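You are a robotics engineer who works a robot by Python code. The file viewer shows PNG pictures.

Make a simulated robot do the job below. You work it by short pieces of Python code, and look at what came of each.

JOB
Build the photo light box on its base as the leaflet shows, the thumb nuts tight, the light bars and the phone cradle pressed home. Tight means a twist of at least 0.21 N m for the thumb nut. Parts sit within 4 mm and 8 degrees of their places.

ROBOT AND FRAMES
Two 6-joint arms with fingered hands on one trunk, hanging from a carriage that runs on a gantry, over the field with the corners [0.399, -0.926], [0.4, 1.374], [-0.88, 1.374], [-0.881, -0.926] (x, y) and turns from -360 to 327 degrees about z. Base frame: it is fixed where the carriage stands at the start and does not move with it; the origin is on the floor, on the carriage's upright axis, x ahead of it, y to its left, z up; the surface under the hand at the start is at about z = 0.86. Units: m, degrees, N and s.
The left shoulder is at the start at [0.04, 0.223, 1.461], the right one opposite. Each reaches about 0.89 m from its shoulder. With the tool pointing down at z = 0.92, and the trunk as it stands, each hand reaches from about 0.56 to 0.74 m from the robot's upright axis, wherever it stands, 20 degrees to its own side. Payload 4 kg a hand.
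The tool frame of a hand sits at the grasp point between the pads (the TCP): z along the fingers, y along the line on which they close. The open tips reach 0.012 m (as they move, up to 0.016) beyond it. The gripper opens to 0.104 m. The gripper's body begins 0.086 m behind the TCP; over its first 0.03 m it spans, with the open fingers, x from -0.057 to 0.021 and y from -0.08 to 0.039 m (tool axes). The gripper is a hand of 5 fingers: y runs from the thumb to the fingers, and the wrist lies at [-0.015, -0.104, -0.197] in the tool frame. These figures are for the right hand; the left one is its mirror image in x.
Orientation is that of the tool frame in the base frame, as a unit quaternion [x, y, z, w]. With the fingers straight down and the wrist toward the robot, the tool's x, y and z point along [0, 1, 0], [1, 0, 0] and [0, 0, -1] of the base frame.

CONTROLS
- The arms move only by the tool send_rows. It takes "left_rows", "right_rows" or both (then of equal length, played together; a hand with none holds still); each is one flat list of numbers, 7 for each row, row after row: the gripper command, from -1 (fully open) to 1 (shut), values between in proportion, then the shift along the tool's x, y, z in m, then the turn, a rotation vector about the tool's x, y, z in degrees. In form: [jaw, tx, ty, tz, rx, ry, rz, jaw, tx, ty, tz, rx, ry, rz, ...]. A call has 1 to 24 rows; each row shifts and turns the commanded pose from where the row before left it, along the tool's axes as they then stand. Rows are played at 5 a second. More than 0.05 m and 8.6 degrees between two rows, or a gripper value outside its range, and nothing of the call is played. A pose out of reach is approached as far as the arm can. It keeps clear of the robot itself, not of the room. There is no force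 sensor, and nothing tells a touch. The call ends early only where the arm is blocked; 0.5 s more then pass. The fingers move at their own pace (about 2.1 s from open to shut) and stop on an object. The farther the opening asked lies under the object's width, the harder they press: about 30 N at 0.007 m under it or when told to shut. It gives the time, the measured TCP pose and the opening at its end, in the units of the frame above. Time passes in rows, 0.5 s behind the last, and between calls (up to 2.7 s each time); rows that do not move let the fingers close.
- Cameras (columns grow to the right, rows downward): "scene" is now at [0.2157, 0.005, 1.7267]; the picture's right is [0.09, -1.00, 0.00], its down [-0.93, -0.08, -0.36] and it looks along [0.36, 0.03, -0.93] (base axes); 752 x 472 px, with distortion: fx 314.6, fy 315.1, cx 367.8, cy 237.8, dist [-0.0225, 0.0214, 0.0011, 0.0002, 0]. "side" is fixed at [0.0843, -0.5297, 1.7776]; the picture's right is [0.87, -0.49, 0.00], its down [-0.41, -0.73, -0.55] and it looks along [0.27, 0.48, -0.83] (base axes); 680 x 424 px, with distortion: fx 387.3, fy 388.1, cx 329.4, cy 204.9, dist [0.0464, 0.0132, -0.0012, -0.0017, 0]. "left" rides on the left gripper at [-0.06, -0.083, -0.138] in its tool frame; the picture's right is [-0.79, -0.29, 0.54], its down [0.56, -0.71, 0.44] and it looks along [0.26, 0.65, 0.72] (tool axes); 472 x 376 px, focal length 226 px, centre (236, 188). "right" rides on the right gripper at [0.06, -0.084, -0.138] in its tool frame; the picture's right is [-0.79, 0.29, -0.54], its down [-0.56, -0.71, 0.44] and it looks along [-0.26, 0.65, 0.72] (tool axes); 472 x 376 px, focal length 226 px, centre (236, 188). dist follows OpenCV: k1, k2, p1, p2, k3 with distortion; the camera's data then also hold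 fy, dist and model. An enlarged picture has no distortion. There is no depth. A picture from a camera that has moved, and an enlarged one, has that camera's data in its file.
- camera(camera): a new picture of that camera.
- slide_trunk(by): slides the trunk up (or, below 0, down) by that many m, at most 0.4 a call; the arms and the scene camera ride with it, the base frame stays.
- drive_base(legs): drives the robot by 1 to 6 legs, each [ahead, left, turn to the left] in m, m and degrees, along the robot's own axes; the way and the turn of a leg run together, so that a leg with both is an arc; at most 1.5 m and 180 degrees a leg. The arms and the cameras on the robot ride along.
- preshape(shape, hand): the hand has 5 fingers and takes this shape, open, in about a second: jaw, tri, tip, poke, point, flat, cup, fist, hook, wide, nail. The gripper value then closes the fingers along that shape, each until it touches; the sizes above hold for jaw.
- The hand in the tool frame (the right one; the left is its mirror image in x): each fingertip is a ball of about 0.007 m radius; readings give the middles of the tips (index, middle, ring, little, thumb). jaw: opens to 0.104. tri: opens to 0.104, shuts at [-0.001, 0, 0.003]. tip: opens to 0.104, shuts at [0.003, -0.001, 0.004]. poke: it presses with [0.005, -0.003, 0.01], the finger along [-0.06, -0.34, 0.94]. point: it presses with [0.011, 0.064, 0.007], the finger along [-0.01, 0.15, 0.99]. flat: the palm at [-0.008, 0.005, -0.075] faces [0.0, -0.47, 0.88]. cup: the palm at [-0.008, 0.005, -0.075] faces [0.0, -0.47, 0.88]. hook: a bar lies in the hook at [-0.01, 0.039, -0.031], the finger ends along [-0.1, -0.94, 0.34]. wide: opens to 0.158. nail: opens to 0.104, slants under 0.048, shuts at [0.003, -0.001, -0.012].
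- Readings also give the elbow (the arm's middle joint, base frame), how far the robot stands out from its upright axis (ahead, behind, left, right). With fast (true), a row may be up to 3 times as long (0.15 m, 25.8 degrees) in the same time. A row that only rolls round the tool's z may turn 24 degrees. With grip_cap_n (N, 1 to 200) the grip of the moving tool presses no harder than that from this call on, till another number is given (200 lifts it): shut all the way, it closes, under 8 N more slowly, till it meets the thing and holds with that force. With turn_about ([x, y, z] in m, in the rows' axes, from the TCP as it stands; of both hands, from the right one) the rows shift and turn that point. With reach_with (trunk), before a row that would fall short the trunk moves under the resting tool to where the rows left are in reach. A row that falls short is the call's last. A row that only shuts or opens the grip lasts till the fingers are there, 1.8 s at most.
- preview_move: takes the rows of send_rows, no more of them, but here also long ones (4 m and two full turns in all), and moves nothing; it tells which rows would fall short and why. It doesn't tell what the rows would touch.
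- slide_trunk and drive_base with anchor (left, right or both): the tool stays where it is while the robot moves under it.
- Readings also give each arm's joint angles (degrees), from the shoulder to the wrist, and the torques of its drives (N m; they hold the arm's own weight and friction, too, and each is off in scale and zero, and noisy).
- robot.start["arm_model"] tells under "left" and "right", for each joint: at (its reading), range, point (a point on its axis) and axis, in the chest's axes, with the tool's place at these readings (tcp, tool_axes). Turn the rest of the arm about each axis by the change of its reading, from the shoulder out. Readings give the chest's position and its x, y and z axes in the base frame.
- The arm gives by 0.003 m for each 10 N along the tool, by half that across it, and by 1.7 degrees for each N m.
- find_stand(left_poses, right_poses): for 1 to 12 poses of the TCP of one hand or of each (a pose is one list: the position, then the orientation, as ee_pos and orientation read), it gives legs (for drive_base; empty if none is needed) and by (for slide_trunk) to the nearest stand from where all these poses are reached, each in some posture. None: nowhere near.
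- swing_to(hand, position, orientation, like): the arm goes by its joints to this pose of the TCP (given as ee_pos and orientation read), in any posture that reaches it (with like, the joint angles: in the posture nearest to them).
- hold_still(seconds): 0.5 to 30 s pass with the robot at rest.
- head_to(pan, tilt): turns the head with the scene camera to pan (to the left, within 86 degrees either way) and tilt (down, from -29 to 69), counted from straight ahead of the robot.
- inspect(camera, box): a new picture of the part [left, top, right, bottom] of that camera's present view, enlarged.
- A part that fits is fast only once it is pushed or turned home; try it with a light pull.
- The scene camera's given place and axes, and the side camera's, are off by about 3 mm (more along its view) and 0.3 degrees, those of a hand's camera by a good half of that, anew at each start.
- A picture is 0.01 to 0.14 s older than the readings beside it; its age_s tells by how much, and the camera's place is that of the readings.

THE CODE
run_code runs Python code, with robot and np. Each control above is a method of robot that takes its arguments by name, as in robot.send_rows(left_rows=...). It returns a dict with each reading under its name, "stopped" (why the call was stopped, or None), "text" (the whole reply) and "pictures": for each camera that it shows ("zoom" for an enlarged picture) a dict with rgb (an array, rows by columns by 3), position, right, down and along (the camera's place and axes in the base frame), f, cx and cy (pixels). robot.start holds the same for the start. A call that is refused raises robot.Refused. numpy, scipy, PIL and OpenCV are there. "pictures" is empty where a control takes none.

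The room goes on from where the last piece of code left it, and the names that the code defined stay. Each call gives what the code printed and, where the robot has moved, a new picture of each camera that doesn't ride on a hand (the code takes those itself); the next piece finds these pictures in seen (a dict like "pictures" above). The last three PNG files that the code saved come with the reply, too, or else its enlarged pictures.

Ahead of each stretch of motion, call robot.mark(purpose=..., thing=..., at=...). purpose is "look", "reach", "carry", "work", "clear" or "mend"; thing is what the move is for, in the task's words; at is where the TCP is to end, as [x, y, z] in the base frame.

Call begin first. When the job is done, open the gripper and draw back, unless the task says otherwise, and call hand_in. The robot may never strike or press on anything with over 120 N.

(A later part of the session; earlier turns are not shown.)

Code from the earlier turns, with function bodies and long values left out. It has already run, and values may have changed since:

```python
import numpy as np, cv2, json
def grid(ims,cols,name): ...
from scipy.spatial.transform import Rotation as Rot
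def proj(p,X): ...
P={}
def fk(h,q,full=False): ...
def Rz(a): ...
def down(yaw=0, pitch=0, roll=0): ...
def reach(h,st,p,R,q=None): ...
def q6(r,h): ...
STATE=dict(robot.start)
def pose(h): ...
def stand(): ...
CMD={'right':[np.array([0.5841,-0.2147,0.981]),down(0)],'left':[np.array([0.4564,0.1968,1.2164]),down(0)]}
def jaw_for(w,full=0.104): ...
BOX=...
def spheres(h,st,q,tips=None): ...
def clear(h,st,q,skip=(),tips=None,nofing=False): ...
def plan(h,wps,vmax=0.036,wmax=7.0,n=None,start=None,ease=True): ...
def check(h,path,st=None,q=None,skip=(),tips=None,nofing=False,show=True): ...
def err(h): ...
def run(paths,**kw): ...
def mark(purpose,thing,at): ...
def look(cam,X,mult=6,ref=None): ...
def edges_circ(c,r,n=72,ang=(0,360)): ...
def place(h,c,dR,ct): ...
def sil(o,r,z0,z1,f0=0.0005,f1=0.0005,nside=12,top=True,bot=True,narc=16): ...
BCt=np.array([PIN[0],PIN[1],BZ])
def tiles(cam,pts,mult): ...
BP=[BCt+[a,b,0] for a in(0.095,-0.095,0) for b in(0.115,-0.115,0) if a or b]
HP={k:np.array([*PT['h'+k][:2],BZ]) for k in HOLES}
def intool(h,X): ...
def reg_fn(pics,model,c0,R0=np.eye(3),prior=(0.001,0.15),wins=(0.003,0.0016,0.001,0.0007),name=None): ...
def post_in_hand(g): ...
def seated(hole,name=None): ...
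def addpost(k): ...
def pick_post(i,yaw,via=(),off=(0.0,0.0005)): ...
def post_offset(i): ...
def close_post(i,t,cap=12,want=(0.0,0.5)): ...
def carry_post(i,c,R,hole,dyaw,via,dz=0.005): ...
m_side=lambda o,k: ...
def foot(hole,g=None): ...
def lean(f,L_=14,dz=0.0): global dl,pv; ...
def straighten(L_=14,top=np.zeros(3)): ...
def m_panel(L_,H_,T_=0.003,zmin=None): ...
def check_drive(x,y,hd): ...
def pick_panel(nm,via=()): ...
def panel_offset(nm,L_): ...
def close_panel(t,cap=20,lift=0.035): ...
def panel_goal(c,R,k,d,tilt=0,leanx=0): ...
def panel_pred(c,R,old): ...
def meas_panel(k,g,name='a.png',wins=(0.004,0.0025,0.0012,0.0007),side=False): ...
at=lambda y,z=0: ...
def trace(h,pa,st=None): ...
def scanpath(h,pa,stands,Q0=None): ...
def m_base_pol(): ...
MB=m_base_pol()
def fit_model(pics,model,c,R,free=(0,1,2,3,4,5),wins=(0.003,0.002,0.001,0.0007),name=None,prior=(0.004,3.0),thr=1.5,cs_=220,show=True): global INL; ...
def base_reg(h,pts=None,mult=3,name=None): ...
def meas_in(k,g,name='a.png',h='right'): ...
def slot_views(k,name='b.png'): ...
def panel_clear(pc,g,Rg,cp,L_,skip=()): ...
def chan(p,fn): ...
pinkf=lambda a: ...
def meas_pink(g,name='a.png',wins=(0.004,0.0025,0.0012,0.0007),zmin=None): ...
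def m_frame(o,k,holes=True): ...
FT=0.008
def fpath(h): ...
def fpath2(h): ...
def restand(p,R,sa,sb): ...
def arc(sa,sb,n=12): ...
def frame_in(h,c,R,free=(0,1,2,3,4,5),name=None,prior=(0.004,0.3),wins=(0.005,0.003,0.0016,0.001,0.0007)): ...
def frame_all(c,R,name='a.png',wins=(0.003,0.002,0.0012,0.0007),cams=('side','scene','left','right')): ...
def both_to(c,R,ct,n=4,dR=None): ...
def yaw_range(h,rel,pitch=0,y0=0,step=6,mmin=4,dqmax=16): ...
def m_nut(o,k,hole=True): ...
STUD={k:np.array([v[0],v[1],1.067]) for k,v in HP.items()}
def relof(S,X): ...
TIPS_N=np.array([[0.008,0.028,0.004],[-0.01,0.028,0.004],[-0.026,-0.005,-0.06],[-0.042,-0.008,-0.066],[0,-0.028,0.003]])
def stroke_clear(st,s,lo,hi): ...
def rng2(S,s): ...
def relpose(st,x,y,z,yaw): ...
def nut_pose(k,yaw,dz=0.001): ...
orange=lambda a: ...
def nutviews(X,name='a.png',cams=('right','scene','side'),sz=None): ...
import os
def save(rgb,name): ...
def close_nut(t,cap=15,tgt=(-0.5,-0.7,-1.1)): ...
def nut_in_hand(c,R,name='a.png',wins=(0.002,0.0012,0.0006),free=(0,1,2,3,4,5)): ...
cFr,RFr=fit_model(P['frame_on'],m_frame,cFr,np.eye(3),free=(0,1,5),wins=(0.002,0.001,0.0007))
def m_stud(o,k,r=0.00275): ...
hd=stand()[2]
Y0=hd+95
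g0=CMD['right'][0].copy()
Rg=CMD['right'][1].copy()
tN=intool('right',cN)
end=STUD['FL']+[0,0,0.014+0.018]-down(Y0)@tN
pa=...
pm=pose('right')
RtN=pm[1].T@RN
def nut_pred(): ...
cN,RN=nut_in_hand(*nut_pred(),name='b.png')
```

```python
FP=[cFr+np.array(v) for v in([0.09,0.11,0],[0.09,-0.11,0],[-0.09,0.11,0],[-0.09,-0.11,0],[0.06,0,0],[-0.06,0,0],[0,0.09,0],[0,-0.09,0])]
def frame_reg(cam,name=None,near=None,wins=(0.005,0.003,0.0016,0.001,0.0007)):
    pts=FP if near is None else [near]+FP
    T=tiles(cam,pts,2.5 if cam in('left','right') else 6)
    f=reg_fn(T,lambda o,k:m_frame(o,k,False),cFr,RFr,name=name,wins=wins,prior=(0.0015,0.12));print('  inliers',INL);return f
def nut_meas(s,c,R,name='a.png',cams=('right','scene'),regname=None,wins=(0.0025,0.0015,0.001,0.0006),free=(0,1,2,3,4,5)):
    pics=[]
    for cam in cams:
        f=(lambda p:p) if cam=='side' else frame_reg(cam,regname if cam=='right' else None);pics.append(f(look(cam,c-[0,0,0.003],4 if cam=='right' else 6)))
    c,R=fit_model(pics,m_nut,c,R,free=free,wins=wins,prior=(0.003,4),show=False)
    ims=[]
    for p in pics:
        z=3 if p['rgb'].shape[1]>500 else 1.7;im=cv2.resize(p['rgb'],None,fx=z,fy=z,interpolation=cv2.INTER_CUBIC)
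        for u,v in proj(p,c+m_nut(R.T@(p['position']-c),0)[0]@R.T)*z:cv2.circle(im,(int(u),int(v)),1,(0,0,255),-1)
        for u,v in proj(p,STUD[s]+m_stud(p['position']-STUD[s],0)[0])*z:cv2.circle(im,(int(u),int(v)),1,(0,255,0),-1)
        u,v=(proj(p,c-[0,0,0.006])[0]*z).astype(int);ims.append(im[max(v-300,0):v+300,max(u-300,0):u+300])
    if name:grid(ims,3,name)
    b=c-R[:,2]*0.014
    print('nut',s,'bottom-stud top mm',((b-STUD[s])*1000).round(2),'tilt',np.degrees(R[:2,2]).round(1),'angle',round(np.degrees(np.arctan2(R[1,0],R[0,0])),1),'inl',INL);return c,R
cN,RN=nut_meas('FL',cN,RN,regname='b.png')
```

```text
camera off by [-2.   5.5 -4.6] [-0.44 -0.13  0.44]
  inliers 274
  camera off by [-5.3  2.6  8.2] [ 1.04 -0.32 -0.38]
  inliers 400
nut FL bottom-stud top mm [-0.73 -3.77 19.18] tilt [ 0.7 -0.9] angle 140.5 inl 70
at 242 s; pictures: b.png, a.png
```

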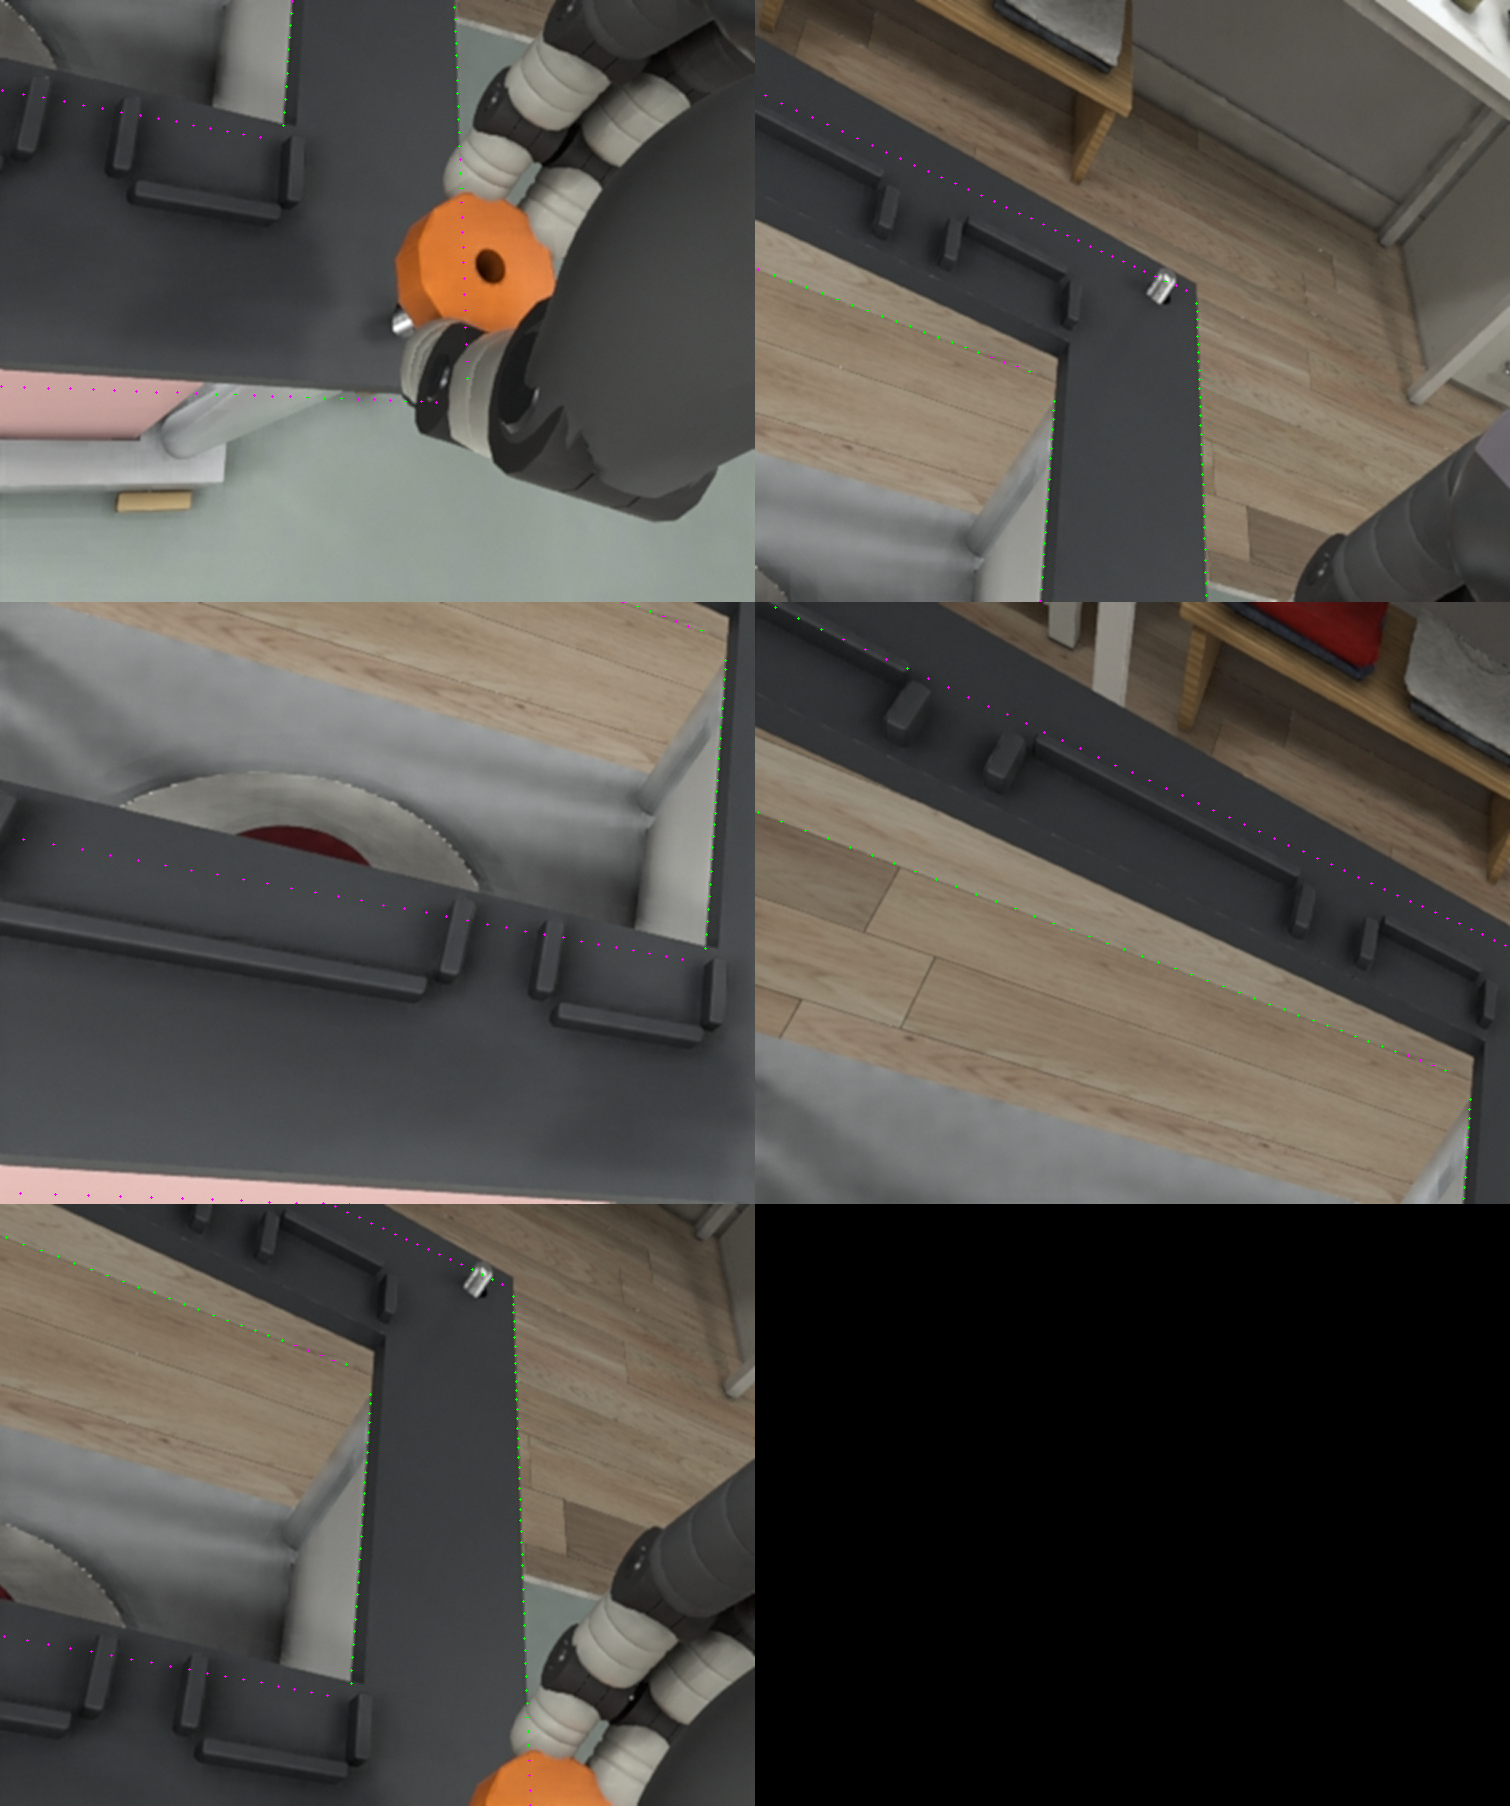

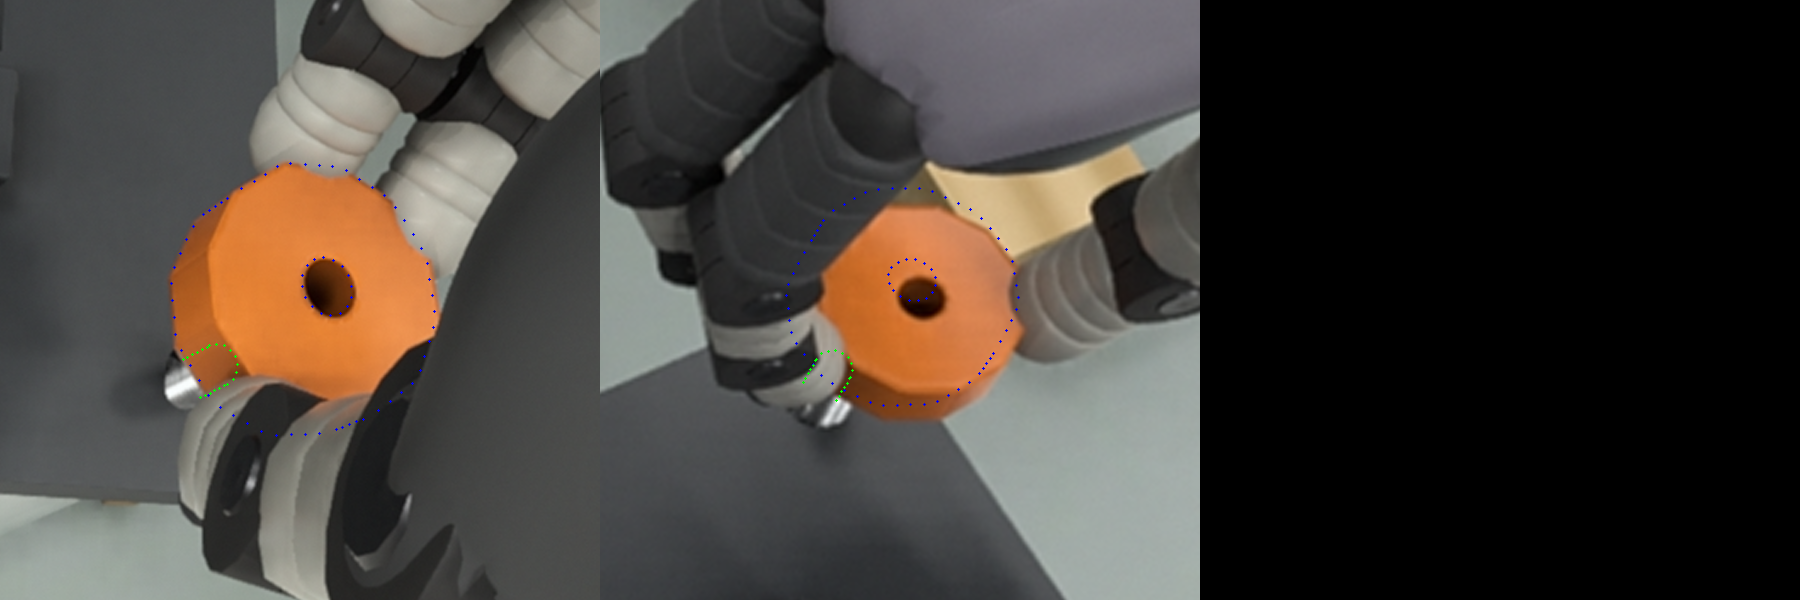

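```python
p=look('side',[0.276,0.03,0.98],4);p2=look('scene',[0.276,0.1,1.0],5)
ims=[]
for q in(p,p2):
    im=cv2.resize(q['rgb'],None,fx=1.4,fy=1.4,interpolation=cv2.INTER_CUBIC)
    for u,v in proj(q,cFr+m_frame(q['position']-cFr,0)[0])*1.4:cv2.circle(im,(int(u),int(v)),1,(255,0,255),-1)
    for k,hp in HP.items():
        for z in(0.9,1.0485):
            for u,v in proj(q,edges_circ([hp[0],hp[1],z],0.008,12)[0])*1.4:cv2.circle(im,(int(u),int(v)),1,(0,255,0),-1)
    ims.append(im)
grid(ims,1,'a.png')
grid([cv2.resize(q['rgb'],None,fx=1.4,fy=1.4,interpolation=cv2.INTER_CUBIC) for q in(p,p2)],1,'b.png')
```

```text
at 242 s; pictures: a.png, b.png
```

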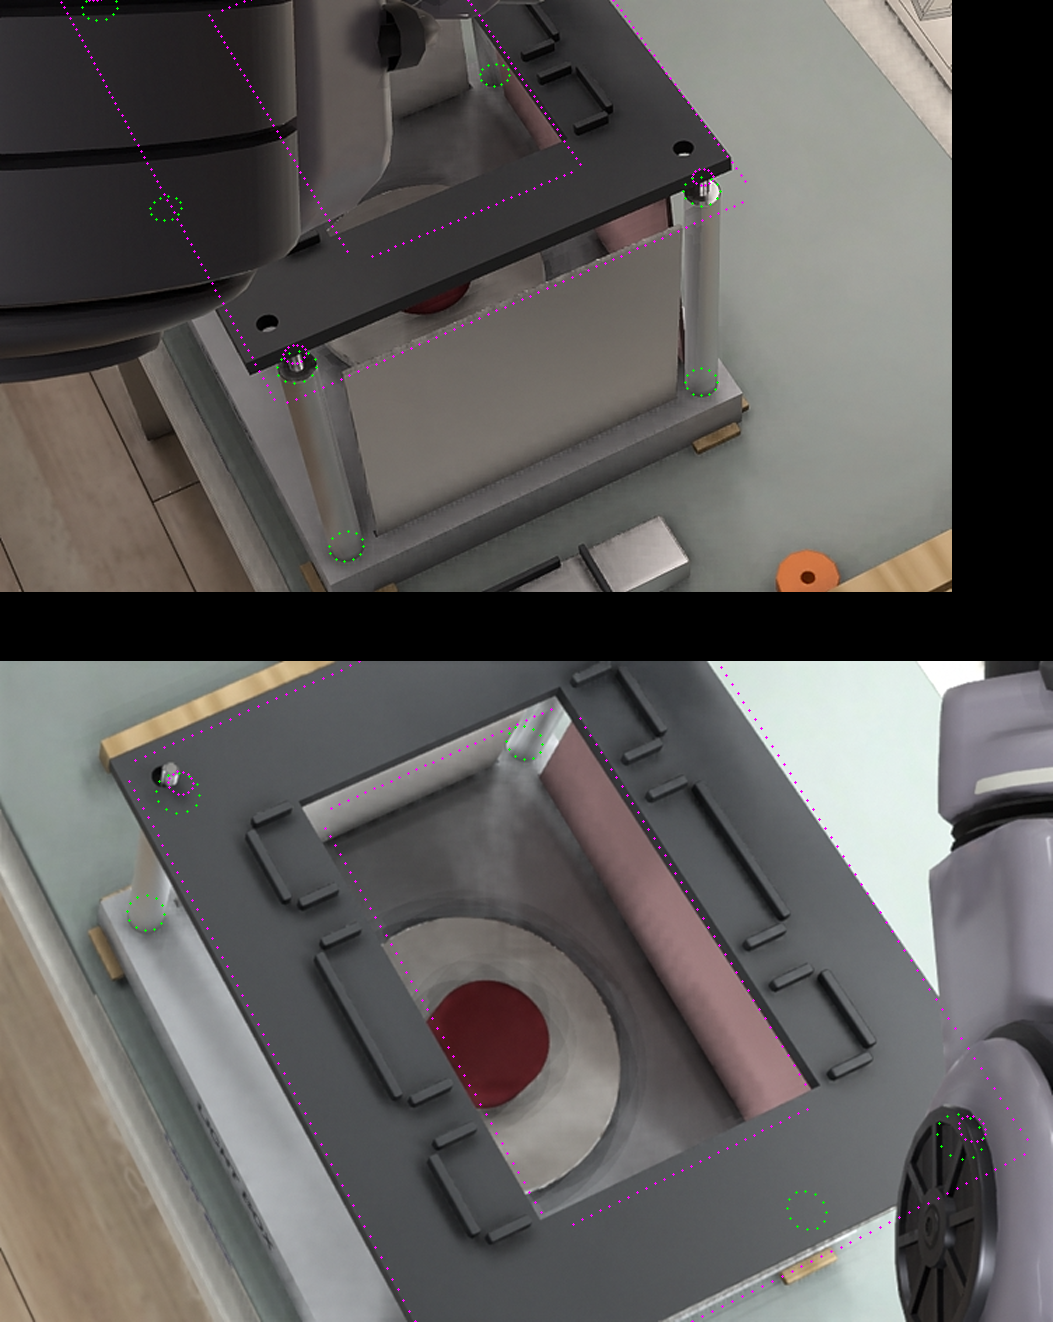

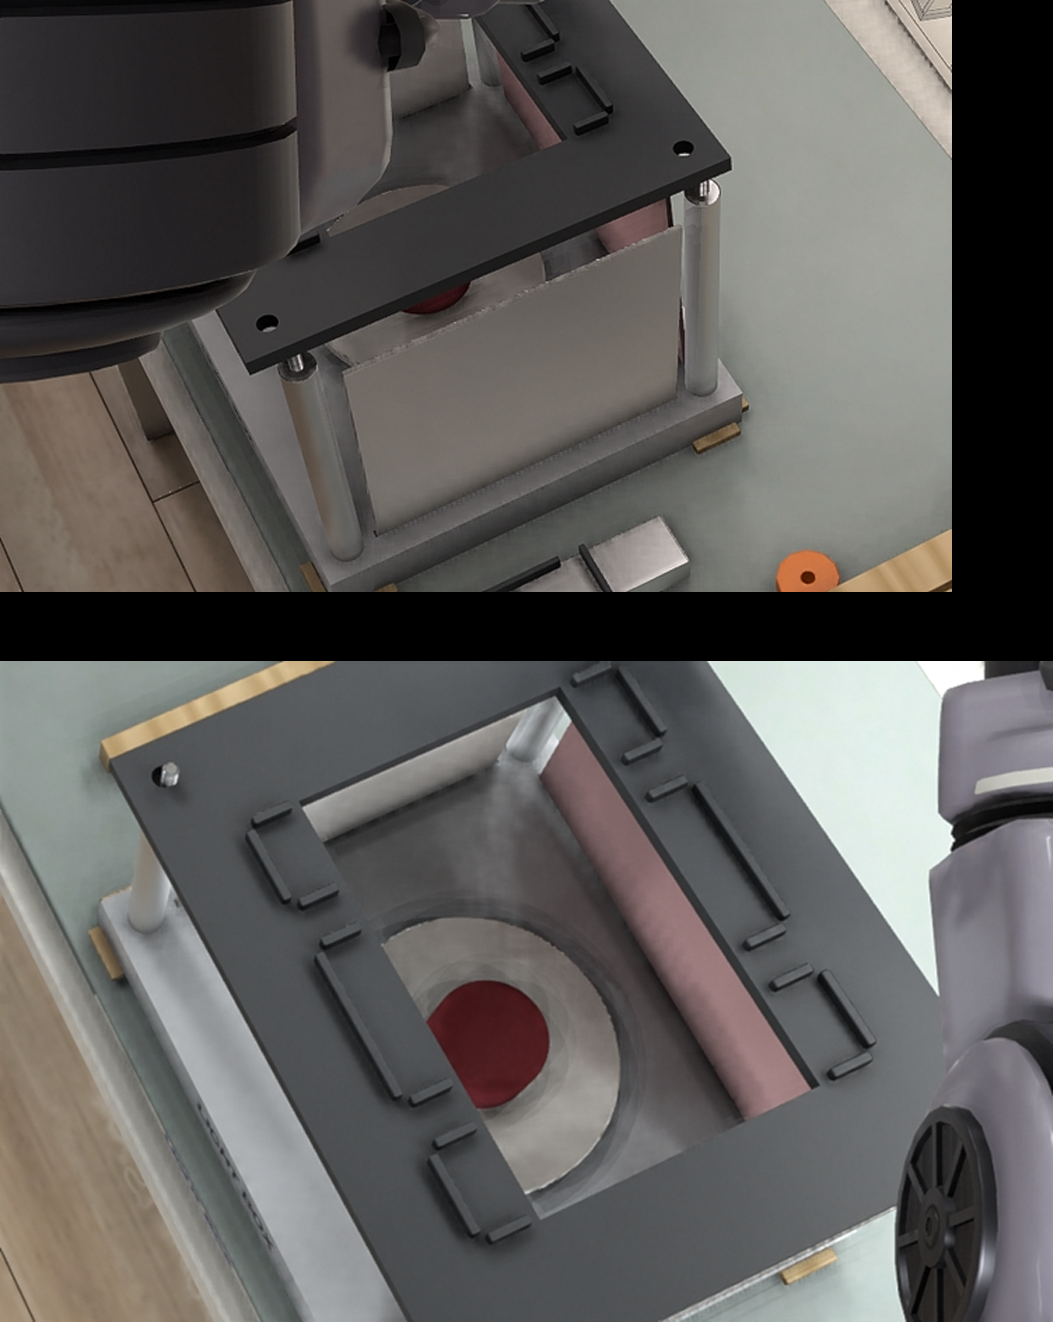

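```python
q_=np.array([10.4,15.4,51.3,-15,-33.3,51.6]);lo_,hi_=map(np.array,BOX['top'])
for i,w in enumerate(pa[:14]):
    m,q_=reach('right',stand(),w[0],w[1],q_);S_=spheres('right',stand(),q_,TIPS_N)
    d=sorted([(round(float(np.linalg.norm(np.maximum(np.maximum(lo_-s[0],s[0]-hi_),0))-s[1]),3),s[2],s[0].round(3).tolist()) for s in S_])[:2];print(i,w[0].round(3),q_.round(),d)
f=reg_fn(tiles('scene',BP,6),lambda o,k:MB,BCt,wins=(0.004,0.003,0.0016,0.001,0.0007),prior=(0.0015,0.1));print(INL)
pics=tiles('side',[cFr+np.array(v) for v in([0.06,-0.07,0],[-0.06,-0.09,0])],6)+[f(p) for p in tiles('scene',[cFr+np.array(v) for v in([0.0,-0.06,0],[-0.03,0.08,0],[0.06,0.1,0])],6)]
cM,RM=fit_model(pics,m_frame,cFr+[-0.006,0.004,0.009],Rot.from_rotvec(np.radians([-4.4,0,-0.5])).as_matrix(),wins=(0.006,0.004,0.002,0.0012,0.0007),prior=(0.005,2),name='a.png')
for k,p in HP.items():
    v=np.array(p)[:2]-BCt[:2];print(k,((cM+RM@[v[0],v[1],-FT]-[p[0],p[1],1.067])*1000).round(1))
```

```text
0 [ 0.54  -0.019  0.89 ] [ 10.  15.  53. -15. -35.  51.] [(0.024, 'cam', [0.435, 0.006, 1.036]), (0.03, 'hand', [0.447, -0.069, 1.087])]
1 [ 0.54  -0.019  0.902] [  9.  16.  57. -13. -38.  50.] [(0.022, 'cam', [0.435, 0.006, 1.048]), (0.035, 'hand', [0.447, -0.069, 1.099])]
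2 [ 0.539 -0.019  0.921] [  7.  16.  63. -11. -42.  49.] [(0.022, 'cam', [0.434, 0.006, 1.067]), (0.046, 'hand', [0.446, -0.069, 1.118])]
3 [ 0.534 -0.017  0.944] [  5.  17.  71.  -8. -47.  44.] [(0.026, 'cam', [0.427, 0.003, 1.09]), (0.054, 'hand', [0.466, -0.062, 1.112])]
4 [ 0.519 -0.009  0.973] [  2.  18.  80.  -4. -52.  39.] [(0.04, 'cam', [0.411, 0.003, 1.119]), (0.06, 'hand', [0.477, -0.048, 1.112])]
5 [0.501 0.002 1.002] [  1.  18.  88.  -2. -57.  34.] [(0.064, 'f4', [0.454, -0.027, 1.082]), (0.064, 'f4', [0.459, -0.024, 1.065])]
6 [0.487 0.013 1.026] [  0.  18.  94.   1. -61.  29.] [(0.058, 'f4', [0.451, -0.014, 1.073]), (0.06, 'f4', [0.447, -0.017, 1.089])]
7 [0.474 0.025 1.05 ] [  0.  18.  99.   5. -64.  22.] [(0.056, 'f4', [0.446, -0.002, 1.081]), (0.056, 'f4', [0.45, 0.002, 1.064])]
8 [0.463 0.038 1.074] [  2.  18. 103.   9. -68.  15.] [(0.051, 'f4', [0.445, 0.017, 1.071]), (0.054, 'f4', [0.441, 0.013, 1.088])]
9 [0.452 0.053 1.094] [  3.  18. 106.  13. -72.   9.] [(0.052, 'f4', [0.436, 0.029, 1.091]), (0.06, 'f4', [0.433, 0.025, 1.107])]
10 [0.442 0.066 1.104] [  5.  18. 106.  17. -74.   2.] [(0.053, 'f4', [0.43, 0.041, 1.101]), (0.065, 'f4', [0.427, 0.036, 1.118])]
11 [0.435 0.079 1.106] [  7.  17. 106.  21. -75.  -4.] [(0.051, 'f4', [0.425, 0.053, 1.103]), (0.059, 'f0', [0.437, 0.108, 1.102])]
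12 [0.427 0.092 1.106] [  9.  16. 104.  25. -76. -11.] [(0.049, 'f4', [0.421, 0.064, 1.103]), (0.052, 'f0', [0.426, 0.121, 1.102])]
13 [0.42  0.104 1.107] [ 11.  16. 102.  28. -78. -18.] [(0.046, 'f0', [0.416, 0.133, 1.103]), (0.047, 'f4', [0.417, 0.077, 1.104])]
  camera off by [-0.4 -1.1 -0.5] [-0.53 -0.57 -0.09]
584
fit [0.2712 0.1069 1.0638] rot [-4.3  -0.74 -0.38] ['83/434', '50/434', '205/434', '206/434']
FL [ -4.    6.8 -18.5]
FR [-5.6  7.4 -1.3]
NL [ -4.    7.9 -21. ]
NR [-5.6  8.6 -3.8]
at 242 s; pictures: a.png
```

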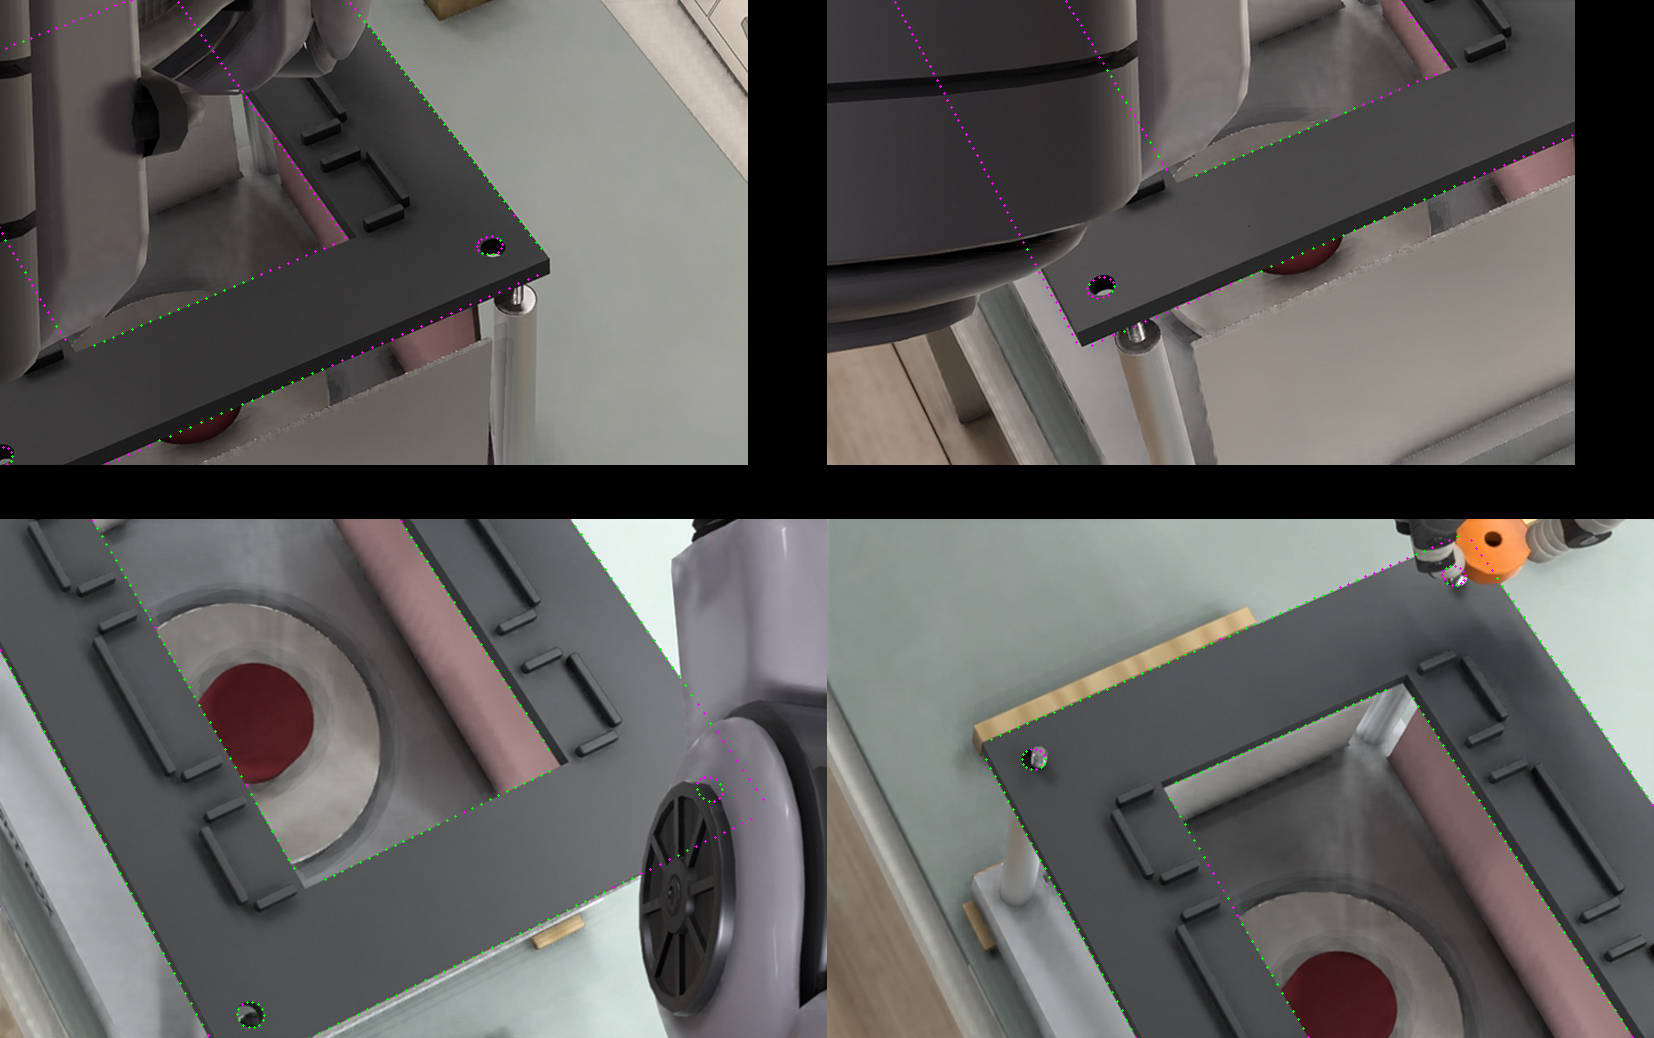

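```python
fs=sorted([f for f in os.listdir('.') if f.endswith('.png') and f[0].isdigit() and ('side' in f or 'scene' in f)],key=lambda f:int(f.split('_')[0]))
print([f for f in fs if int(f.split('_')[0])>1470][:60])
```

```text
[]
at 242 s; pictures: none, as the robot has not moved
```

```python
def armpts(h,st,q):
    p,R,pts,axs=fk(h,q,True);Rc=Rz(st[2]);o=st[[0,1,3]]
    pts=np.array(pts)@Rc.T+o;axs=np.array(axs)@Rc.T
    B=pts[3]+axs[3]*((pts[4]-pts[3])@axs[3]);return pts,axs,B
pts,axs,B=armpts('right',stand(),q6(STATE,'right'));print(pts,B,np.linalg.norm(B-pts[4]))
ims=[]
for cam,m,X in(('scene',2.5,(pts[2]+pts[4])/2),('side',2,(pts[3]+pts[4])/2)):
    p=look(cam,X,m);im=cv2.resize(p['rgb'],None,fx=1.3,fy=1.3,interpolation=cv2.INTER_CUBIC)
    for X_,r,col in[(s[0],s[1],(255,0,0)) for s in spheres('right',stand(),q6(STATE,'right')) if s[2] in('fore','wmotor','hand','cam','elbow')]+[(B,0.045,(0,255,0)),(pts[3],0.045,(0,255,0)),(pts[4],0.045,(0,255,255))]:
        u,v=proj(p,X_)[0]*1.3;cv2.circle(im,(int(u),int(v)),int(r*1.3*p['f']/((X_-p['position'])@p['along'])),col,1)
    ims.append(im)
grid(ims,2,'a.png')
pts,axs,B=armpts('right',stand(),np.array([10.4,15.4,51.3,-15,-33.3,51.6]));print('at the nut: block',B,'distance to frame',np.linalg.norm(np.maximum(np.maximum(lo_-B,B-hi_),0)))
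```

```text
[[ 0.037  -0.2397  1.5406]
 [ 0.0983 -0.2749  1.5406]
 [ 0.2564 -0.0547  1.3265]
 [ 0.313   0.0299  1.3084]
 [ 0.4703  0.182   1.2966]
 [ 0.4406  0.1961  1.2526]] [0.4259 0.2051 1.334 ] 0.06250615146472836
at the nut: block [ 0.3997 -0.049   1.0543] distance to frame 0.022019030665560886
at 242 s; pictures: a.png
```

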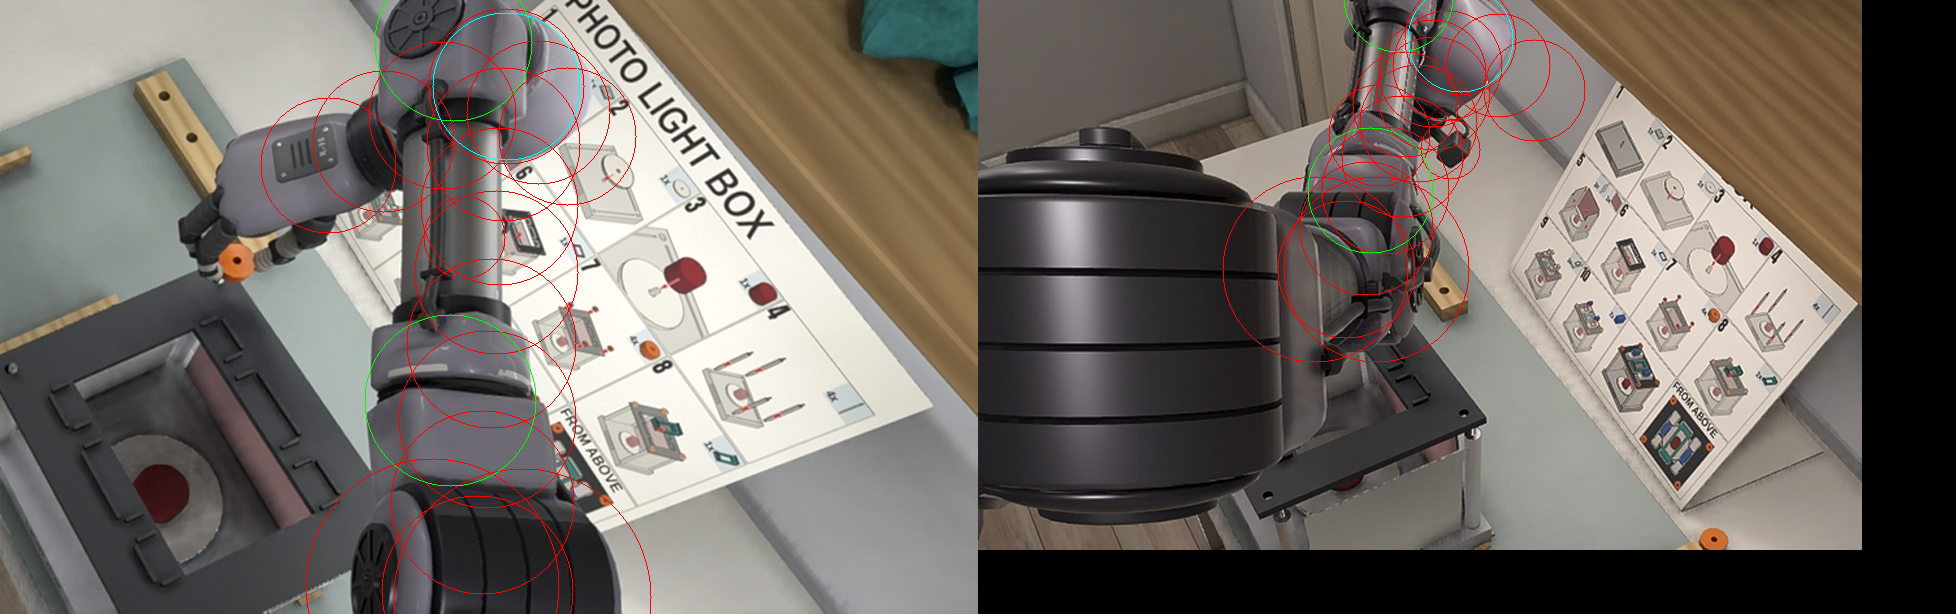

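```python
def spheres(h,st,q,tips=None):
    p,R,pts,axs=fk(h,q,True);Rc=Rz(st[2]);o=st[[0,1,3]];S=[];m=1 if h=='right' else -1
    def cap(a,b,r,lab,n=5):
        for s in np.linspace(0,1,n):S.append((Rc@(a+(b-a)*s)+o,r,lab))
    T=lambda x,y,z:p+R@np.array([m*x,y,z])
    B=pts[3]+axs[3]*((pts[4]-pts[3])@axs[3]);u=(B-pts[3])/np.linalg.norm(B-pts[3]);v=(pts[4]-B)/np.linalg.norm(pts[4]-B)
    cap(pts[1],pts[2],0.06,'upper');cap(pts[2]-0.03*axs[2],pts[2]+0.03*axs[2],0.06,'elbow',3);cap(pts[2],pts[3],0.052,'fore0',3)
    cap(pts[3],B,0.038,'fore',8);cap(B-0.03*u,B,0.047,'block',2);cap(B,pts[4]+0.015*v,0.047,'wmotor',3)
    cap(pts[4],T(-0.015,-0.03,-0.11),0.047,'hand',4)
    cap(T(0.062,-0.092,-0.148),T(0.04,-0.11,-0.19),0.028,'cam',2)
    cap(T(0.005,0.015,-0.085),T(-0.045,0.015,-0.085),0.022,'knuck',3)
    tips=np.array(STATE[h+'_fingertips']) if tips is None else tips
    for i,t in enumerate(tips):
        b=T(*([0.011,0.03,-0.07],[-0.01,0.03,-0.07],[-0.031,0.03,-0.07],[-0.05,0.025,-0.08],[0.0,-0.055,-0.08])[i])
        cap(p+R@t,b,0.008,'f%d'%i,6)
    return S
def overlay(h='right',name='a.png'):
    ims=[];pts,axs,B=armpts(h,stand(),q6(STATE,h))
    for cam,m,X in(('scene',2.2,pts[4]*0.7+pts[2]*0.3),('side',1.6,pts[4]*0.7+pts[2]*0.3)):
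        p=look(cam,X,m);im=cv2.resize(p['rgb'],None,fx=1.3,fy=1.3,interpolation=cv2.INTER_CUBIC)
        for X_,r,lab in spheres(h,stand(),q6(STATE,h)):
            u,v=proj(p,X_)[0]*1.3
            if abs(u)<4000 and abs(v)<4000:cv2.circle(im,(int(u),int(v)),int(r*1.3*p['f']/((X_-p['position'])@p['along'])),(0,255,0),1)
        ims.append(im)
    grid(ims,2,name)
overlay()
q_=np.array([10.4,15.4,51.3,-15,-33.3,51.6])
for i,w in enumerate(pa):
    m,q_=reach('right',stand(),w[0],w[1],q_);print(i,w[0].round(3),clear('right',stand(),q_,skip=('table',),tips=TIPS_N))
for s in('FL','FR'):
    q_=None
    for y in list(range(0,101,20))+[None]+list(range(0,-111,-20)):
        if y is None:q_=None;continue
        m,q_=reach('right',stand(),STUD[s]+[0,0,0.013],down(hd+y),q_);print(s,y,round(m),clear('right',stand(),q_,skip=('post'+s,'top','box'),nofing=True),end=' | ')
    print()
```

```text
0 [ 0.54  -0.019  0.89 ] (-0.029, 'top', 'block')
1 [ 0.54  -0.019  0.902] (-0.025, 'top', 'block')
2 [ 0.539 -0.019  0.921] (-0.014, 'postFR', 'block')
3 [ 0.534 -0.017  0.944] (0.005, 'postFR', 'block')
4 [ 0.519 -0.009  0.973] (0.032, 'postFR', 'block')
5 [0.501 0.002 1.002] (0.055, 'postFR', 'cam')
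6 [0.487 0.013 1.026] (0.058, 'top', 'f4')
7 [0.474 0.025 1.05 ] (0.056, 'top', 'f4')
8 [0.463 0.038 1.074] (0.051, 'top', 'f4')
9 [0.452 0.053 1.094] (0.048, 'shelf', 'wmotor')
10 [0.442 0.066 1.104] (0.039, 'shelf', 'wmotor')
11 [0.435 0.079 1.106] (0.036, 'shelf', 'wmotor')
12 [0.427 0.092 1.106] (0.035, 'shelf', 'wmotor')
13 [0.42  0.104 1.107] (0.033, 'shelf', 'wmotor')
14 [0.414 0.117 1.107] (0.031, 'shelf', 'wmotor')
15 [0.408 0.129 1.107] (0.03, 'shelf', 'wmotor')
16 [0.403 0.141 1.108] (0.028, 'shelf', 'hand')
17 [0.398 0.153 1.108] (0.025, 'shelf', 'hand')
18 [0.393 0.163 1.108] (0.021, 'shelf', 'wmotor')
19 [0.388 0.173 1.108] (0.018, 'shelf', 'wmotor')
20 [0.384 0.183 1.107] (0.015, 'shelf', 'wmotor')
21 [0.38  0.191 1.106] (0.015, 'shelf', 'wmotor')
22 [0.377 0.2   1.103] (0.012, 'shelf', 'block')
23 [0.373 0.207 1.101] (0.011, 'shelf', 'block')
24 [0.371 0.213 1.099] (0.011, 'shelf', 'block')
25 [0.37  0.214 1.098] (0.011, 'shelf', 'block')
FL 0 15 (0.096, 'pink', 'hand') | FL 20 20 (0.085, 'shelf', 'wmotor') | FL 40 25 (0.068, 'shelf', 'wmotor') | FL 60 28 (0.051, 'shelf', 'wmotor') | FL 80 22 (0.033, 'shelf', 'block') | FL 100 18 (0.023, 'shelf', 'block') | FL 0 15 (0.096, 'pink', 'hand') | FL -20 11 (0.096, 'pink', 'hand') | FL -40 8 (0.097, 'pink', 'knuck') | FL -60 7 (0.097, 'pink', 'knuck') | FL -80 7 (0.096, 'w1', 'hand') | FL -100 8 (0.096, 'w1', 'hand') | 
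FR 0 22 (0.096, 'pink', 'knuck') | FR 20 23 (0.083, 'shelf', 'wmotor') | FR 40 26 (0.065, 'shelf', 'wmotor') | FR 60 31 (0.054, 'shelf', 'wmotor') | FR 80 25 (0.039, 'shelf', 'block') | FR 100 9 (0.026, 'shelf', 'block') | FR 0 22 (0.096, 'pink', 'knuck') | FR -20 24 (0.096, 'pink', 'knuck') | FR -40 22 (0.096, 'pink', 'knuck') | FR -60 17 (0.097, 'pink', 'knuck') | FR -80 15 (0.096, 'w2', 'hand') | FR -100 10 (0.096, 'w2', 'hand') |
at 242 s; pictures: a.png
```

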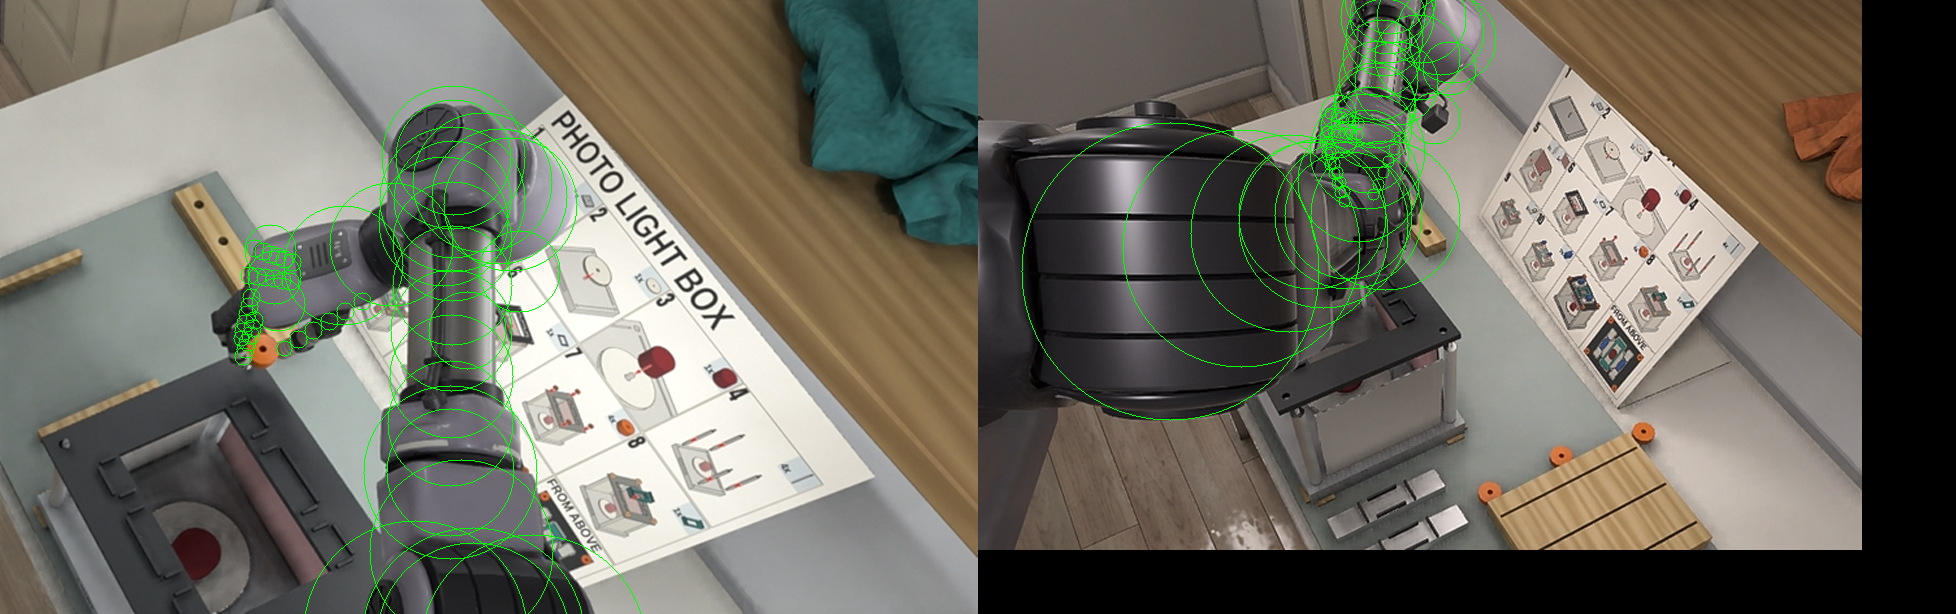

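```python
T=tiles('right',[cM+np.array(v) for v in([0.09,0.09,0],[-0.07,0.1,0],[0.07,0,0],[-0.06,0,0])],2.5)
cH,RH=fit_model(T,m_frame,cM+[0,0,0.001],RM,wins=(0.005,0.003,0.002,0.0012,0.0007),prior=(0.004,1.5),name='a.png')
cN,RN=nut_in_hand(*nut_pred(),name=None)
for k,p in HP.items():
    v=np.array(p)[:2]-BCt[:2];print(k,((cH+RH@[v[0],v[1],-FT]-[p[0],p[1],1.067])*1000).round(1))
```

```text
fit [0.2742 0.1031 1.0672] rot [-4.43  0.13 -0.48] ['76/434', '118/434', '86/434', '86/434']
fit [0.3708 0.2117 1.1001] rot [ -2.23  -0.84 139.17] ['54/74']
in tool [ 2.08 -0.72 -0.99] axis in tool (deg) [-0.5 -1.5]
FL [ -1.    2.7 -16.9]
FR [-2.9  3.4  0.9]
NL [ -1.    4.2 -16.5]
NR [-2.9  4.9  1.2]
at 242 s; pictures: a.png
```

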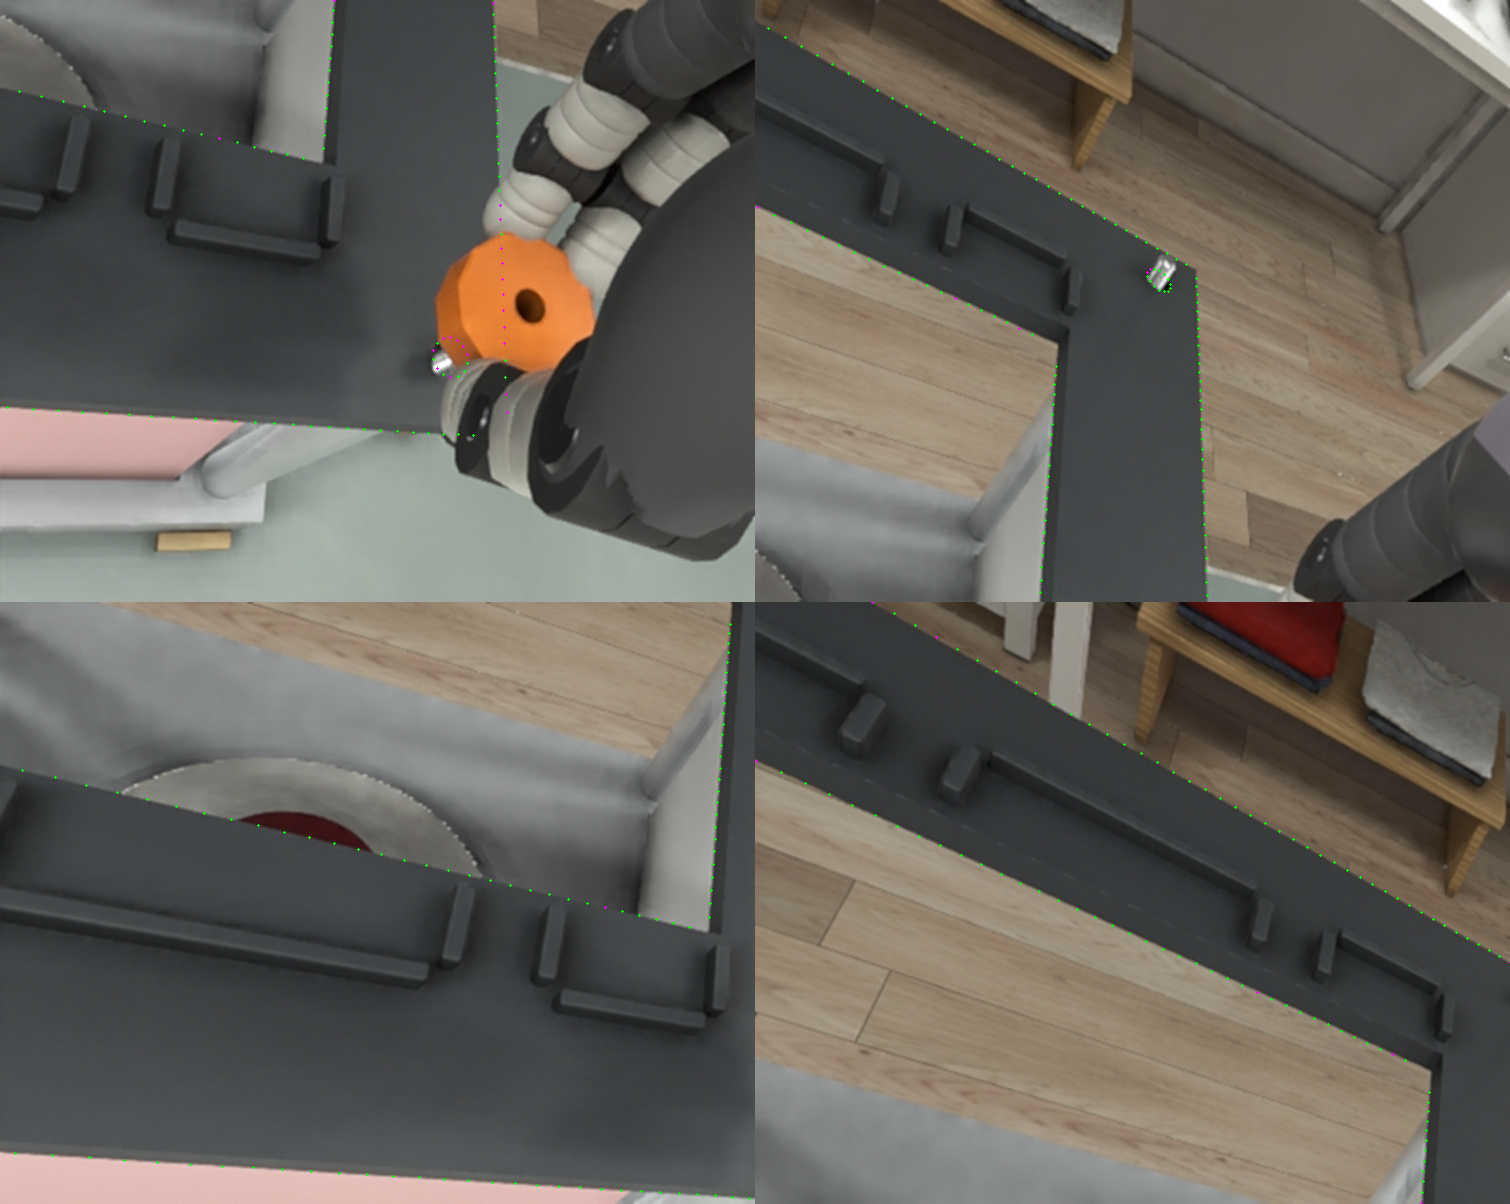

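```python
RT=Rot.from_rotvec(np.radians([-4.4,0,0])).as_matrix()
ct=cH+RH@[0.02,0.108,0.014-0.0006]
dR=RT@Rz(-15);w=place('right',cN-err('right')[0]/1000*0,dR,ct)
pa=plan('right',[(w[0]+[0.035,0.001,0.022],Rz(-8)@CMD['right'][1]),(w[0]+[0,0,0.012],w[1]),w],vmax=0.02)
check('right',pa,tips=TIPS_N*[1,0.7,1])
mark('mend','thumb nut, set down to free the hand',w[0])
run({'right':pa})
tN=intool('right',cN) if False else np.array([0.00208,-0.00072,-0.001])
cN,RN=nut_in_hand(*nut_pred(),name='b.png')
T=tiles('right',[cM+np.array(v) for v in([0.0,0.09,0],[-0.07,0.1,0],[0.0,0,0],[-0.06,-0.05,0])],2.5)
cH,RH=fit_model(T,m_frame,cH,RH,wins=(0.004,0.002,0.0012,0.0007),prior=(0.004,1.0),name='a.png')
print('nut top in frame',(RH.T@(cN-cH)*1000).round(1),np.degrees(RH.T@RN[:,2])[:2].round(1))
```

```text
right 8 rows; joint margin (15.2, 1, array([  43.,    3.,   57.,   40., -100.,  -87.])) clear (0.001, 'box', 'f0', 7) max step 6.2 end [ 34.  -3.  68.  32. -96. -72.]
right tcp [0.2974 0.2129 1.0704] err mm [ 2.  -1.4  0.2] deg [ 0.6  -0.25  0.21] open 0.0207 q [ 33.   -2.8  69.5  31.9 -96.5 -72.4] t 244.0
fit [0.2983 0.2123 1.0729] rot [ -4.81   7.01 124.22] ['55/74']
in tool [ 0.03 -1.17 -2.42] axis in tool (deg) [ 2.  -2.4]
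fit [0.2738 0.1042 1.0656] rot [-4.24  0.04 -0.49] ['60/434', '81/434', '37/434']
nut top in frame [ 23.6 107.5  15.2] [-0.9  2.6]
at 244 s; pictures: scene, side, b.png, a.png
```

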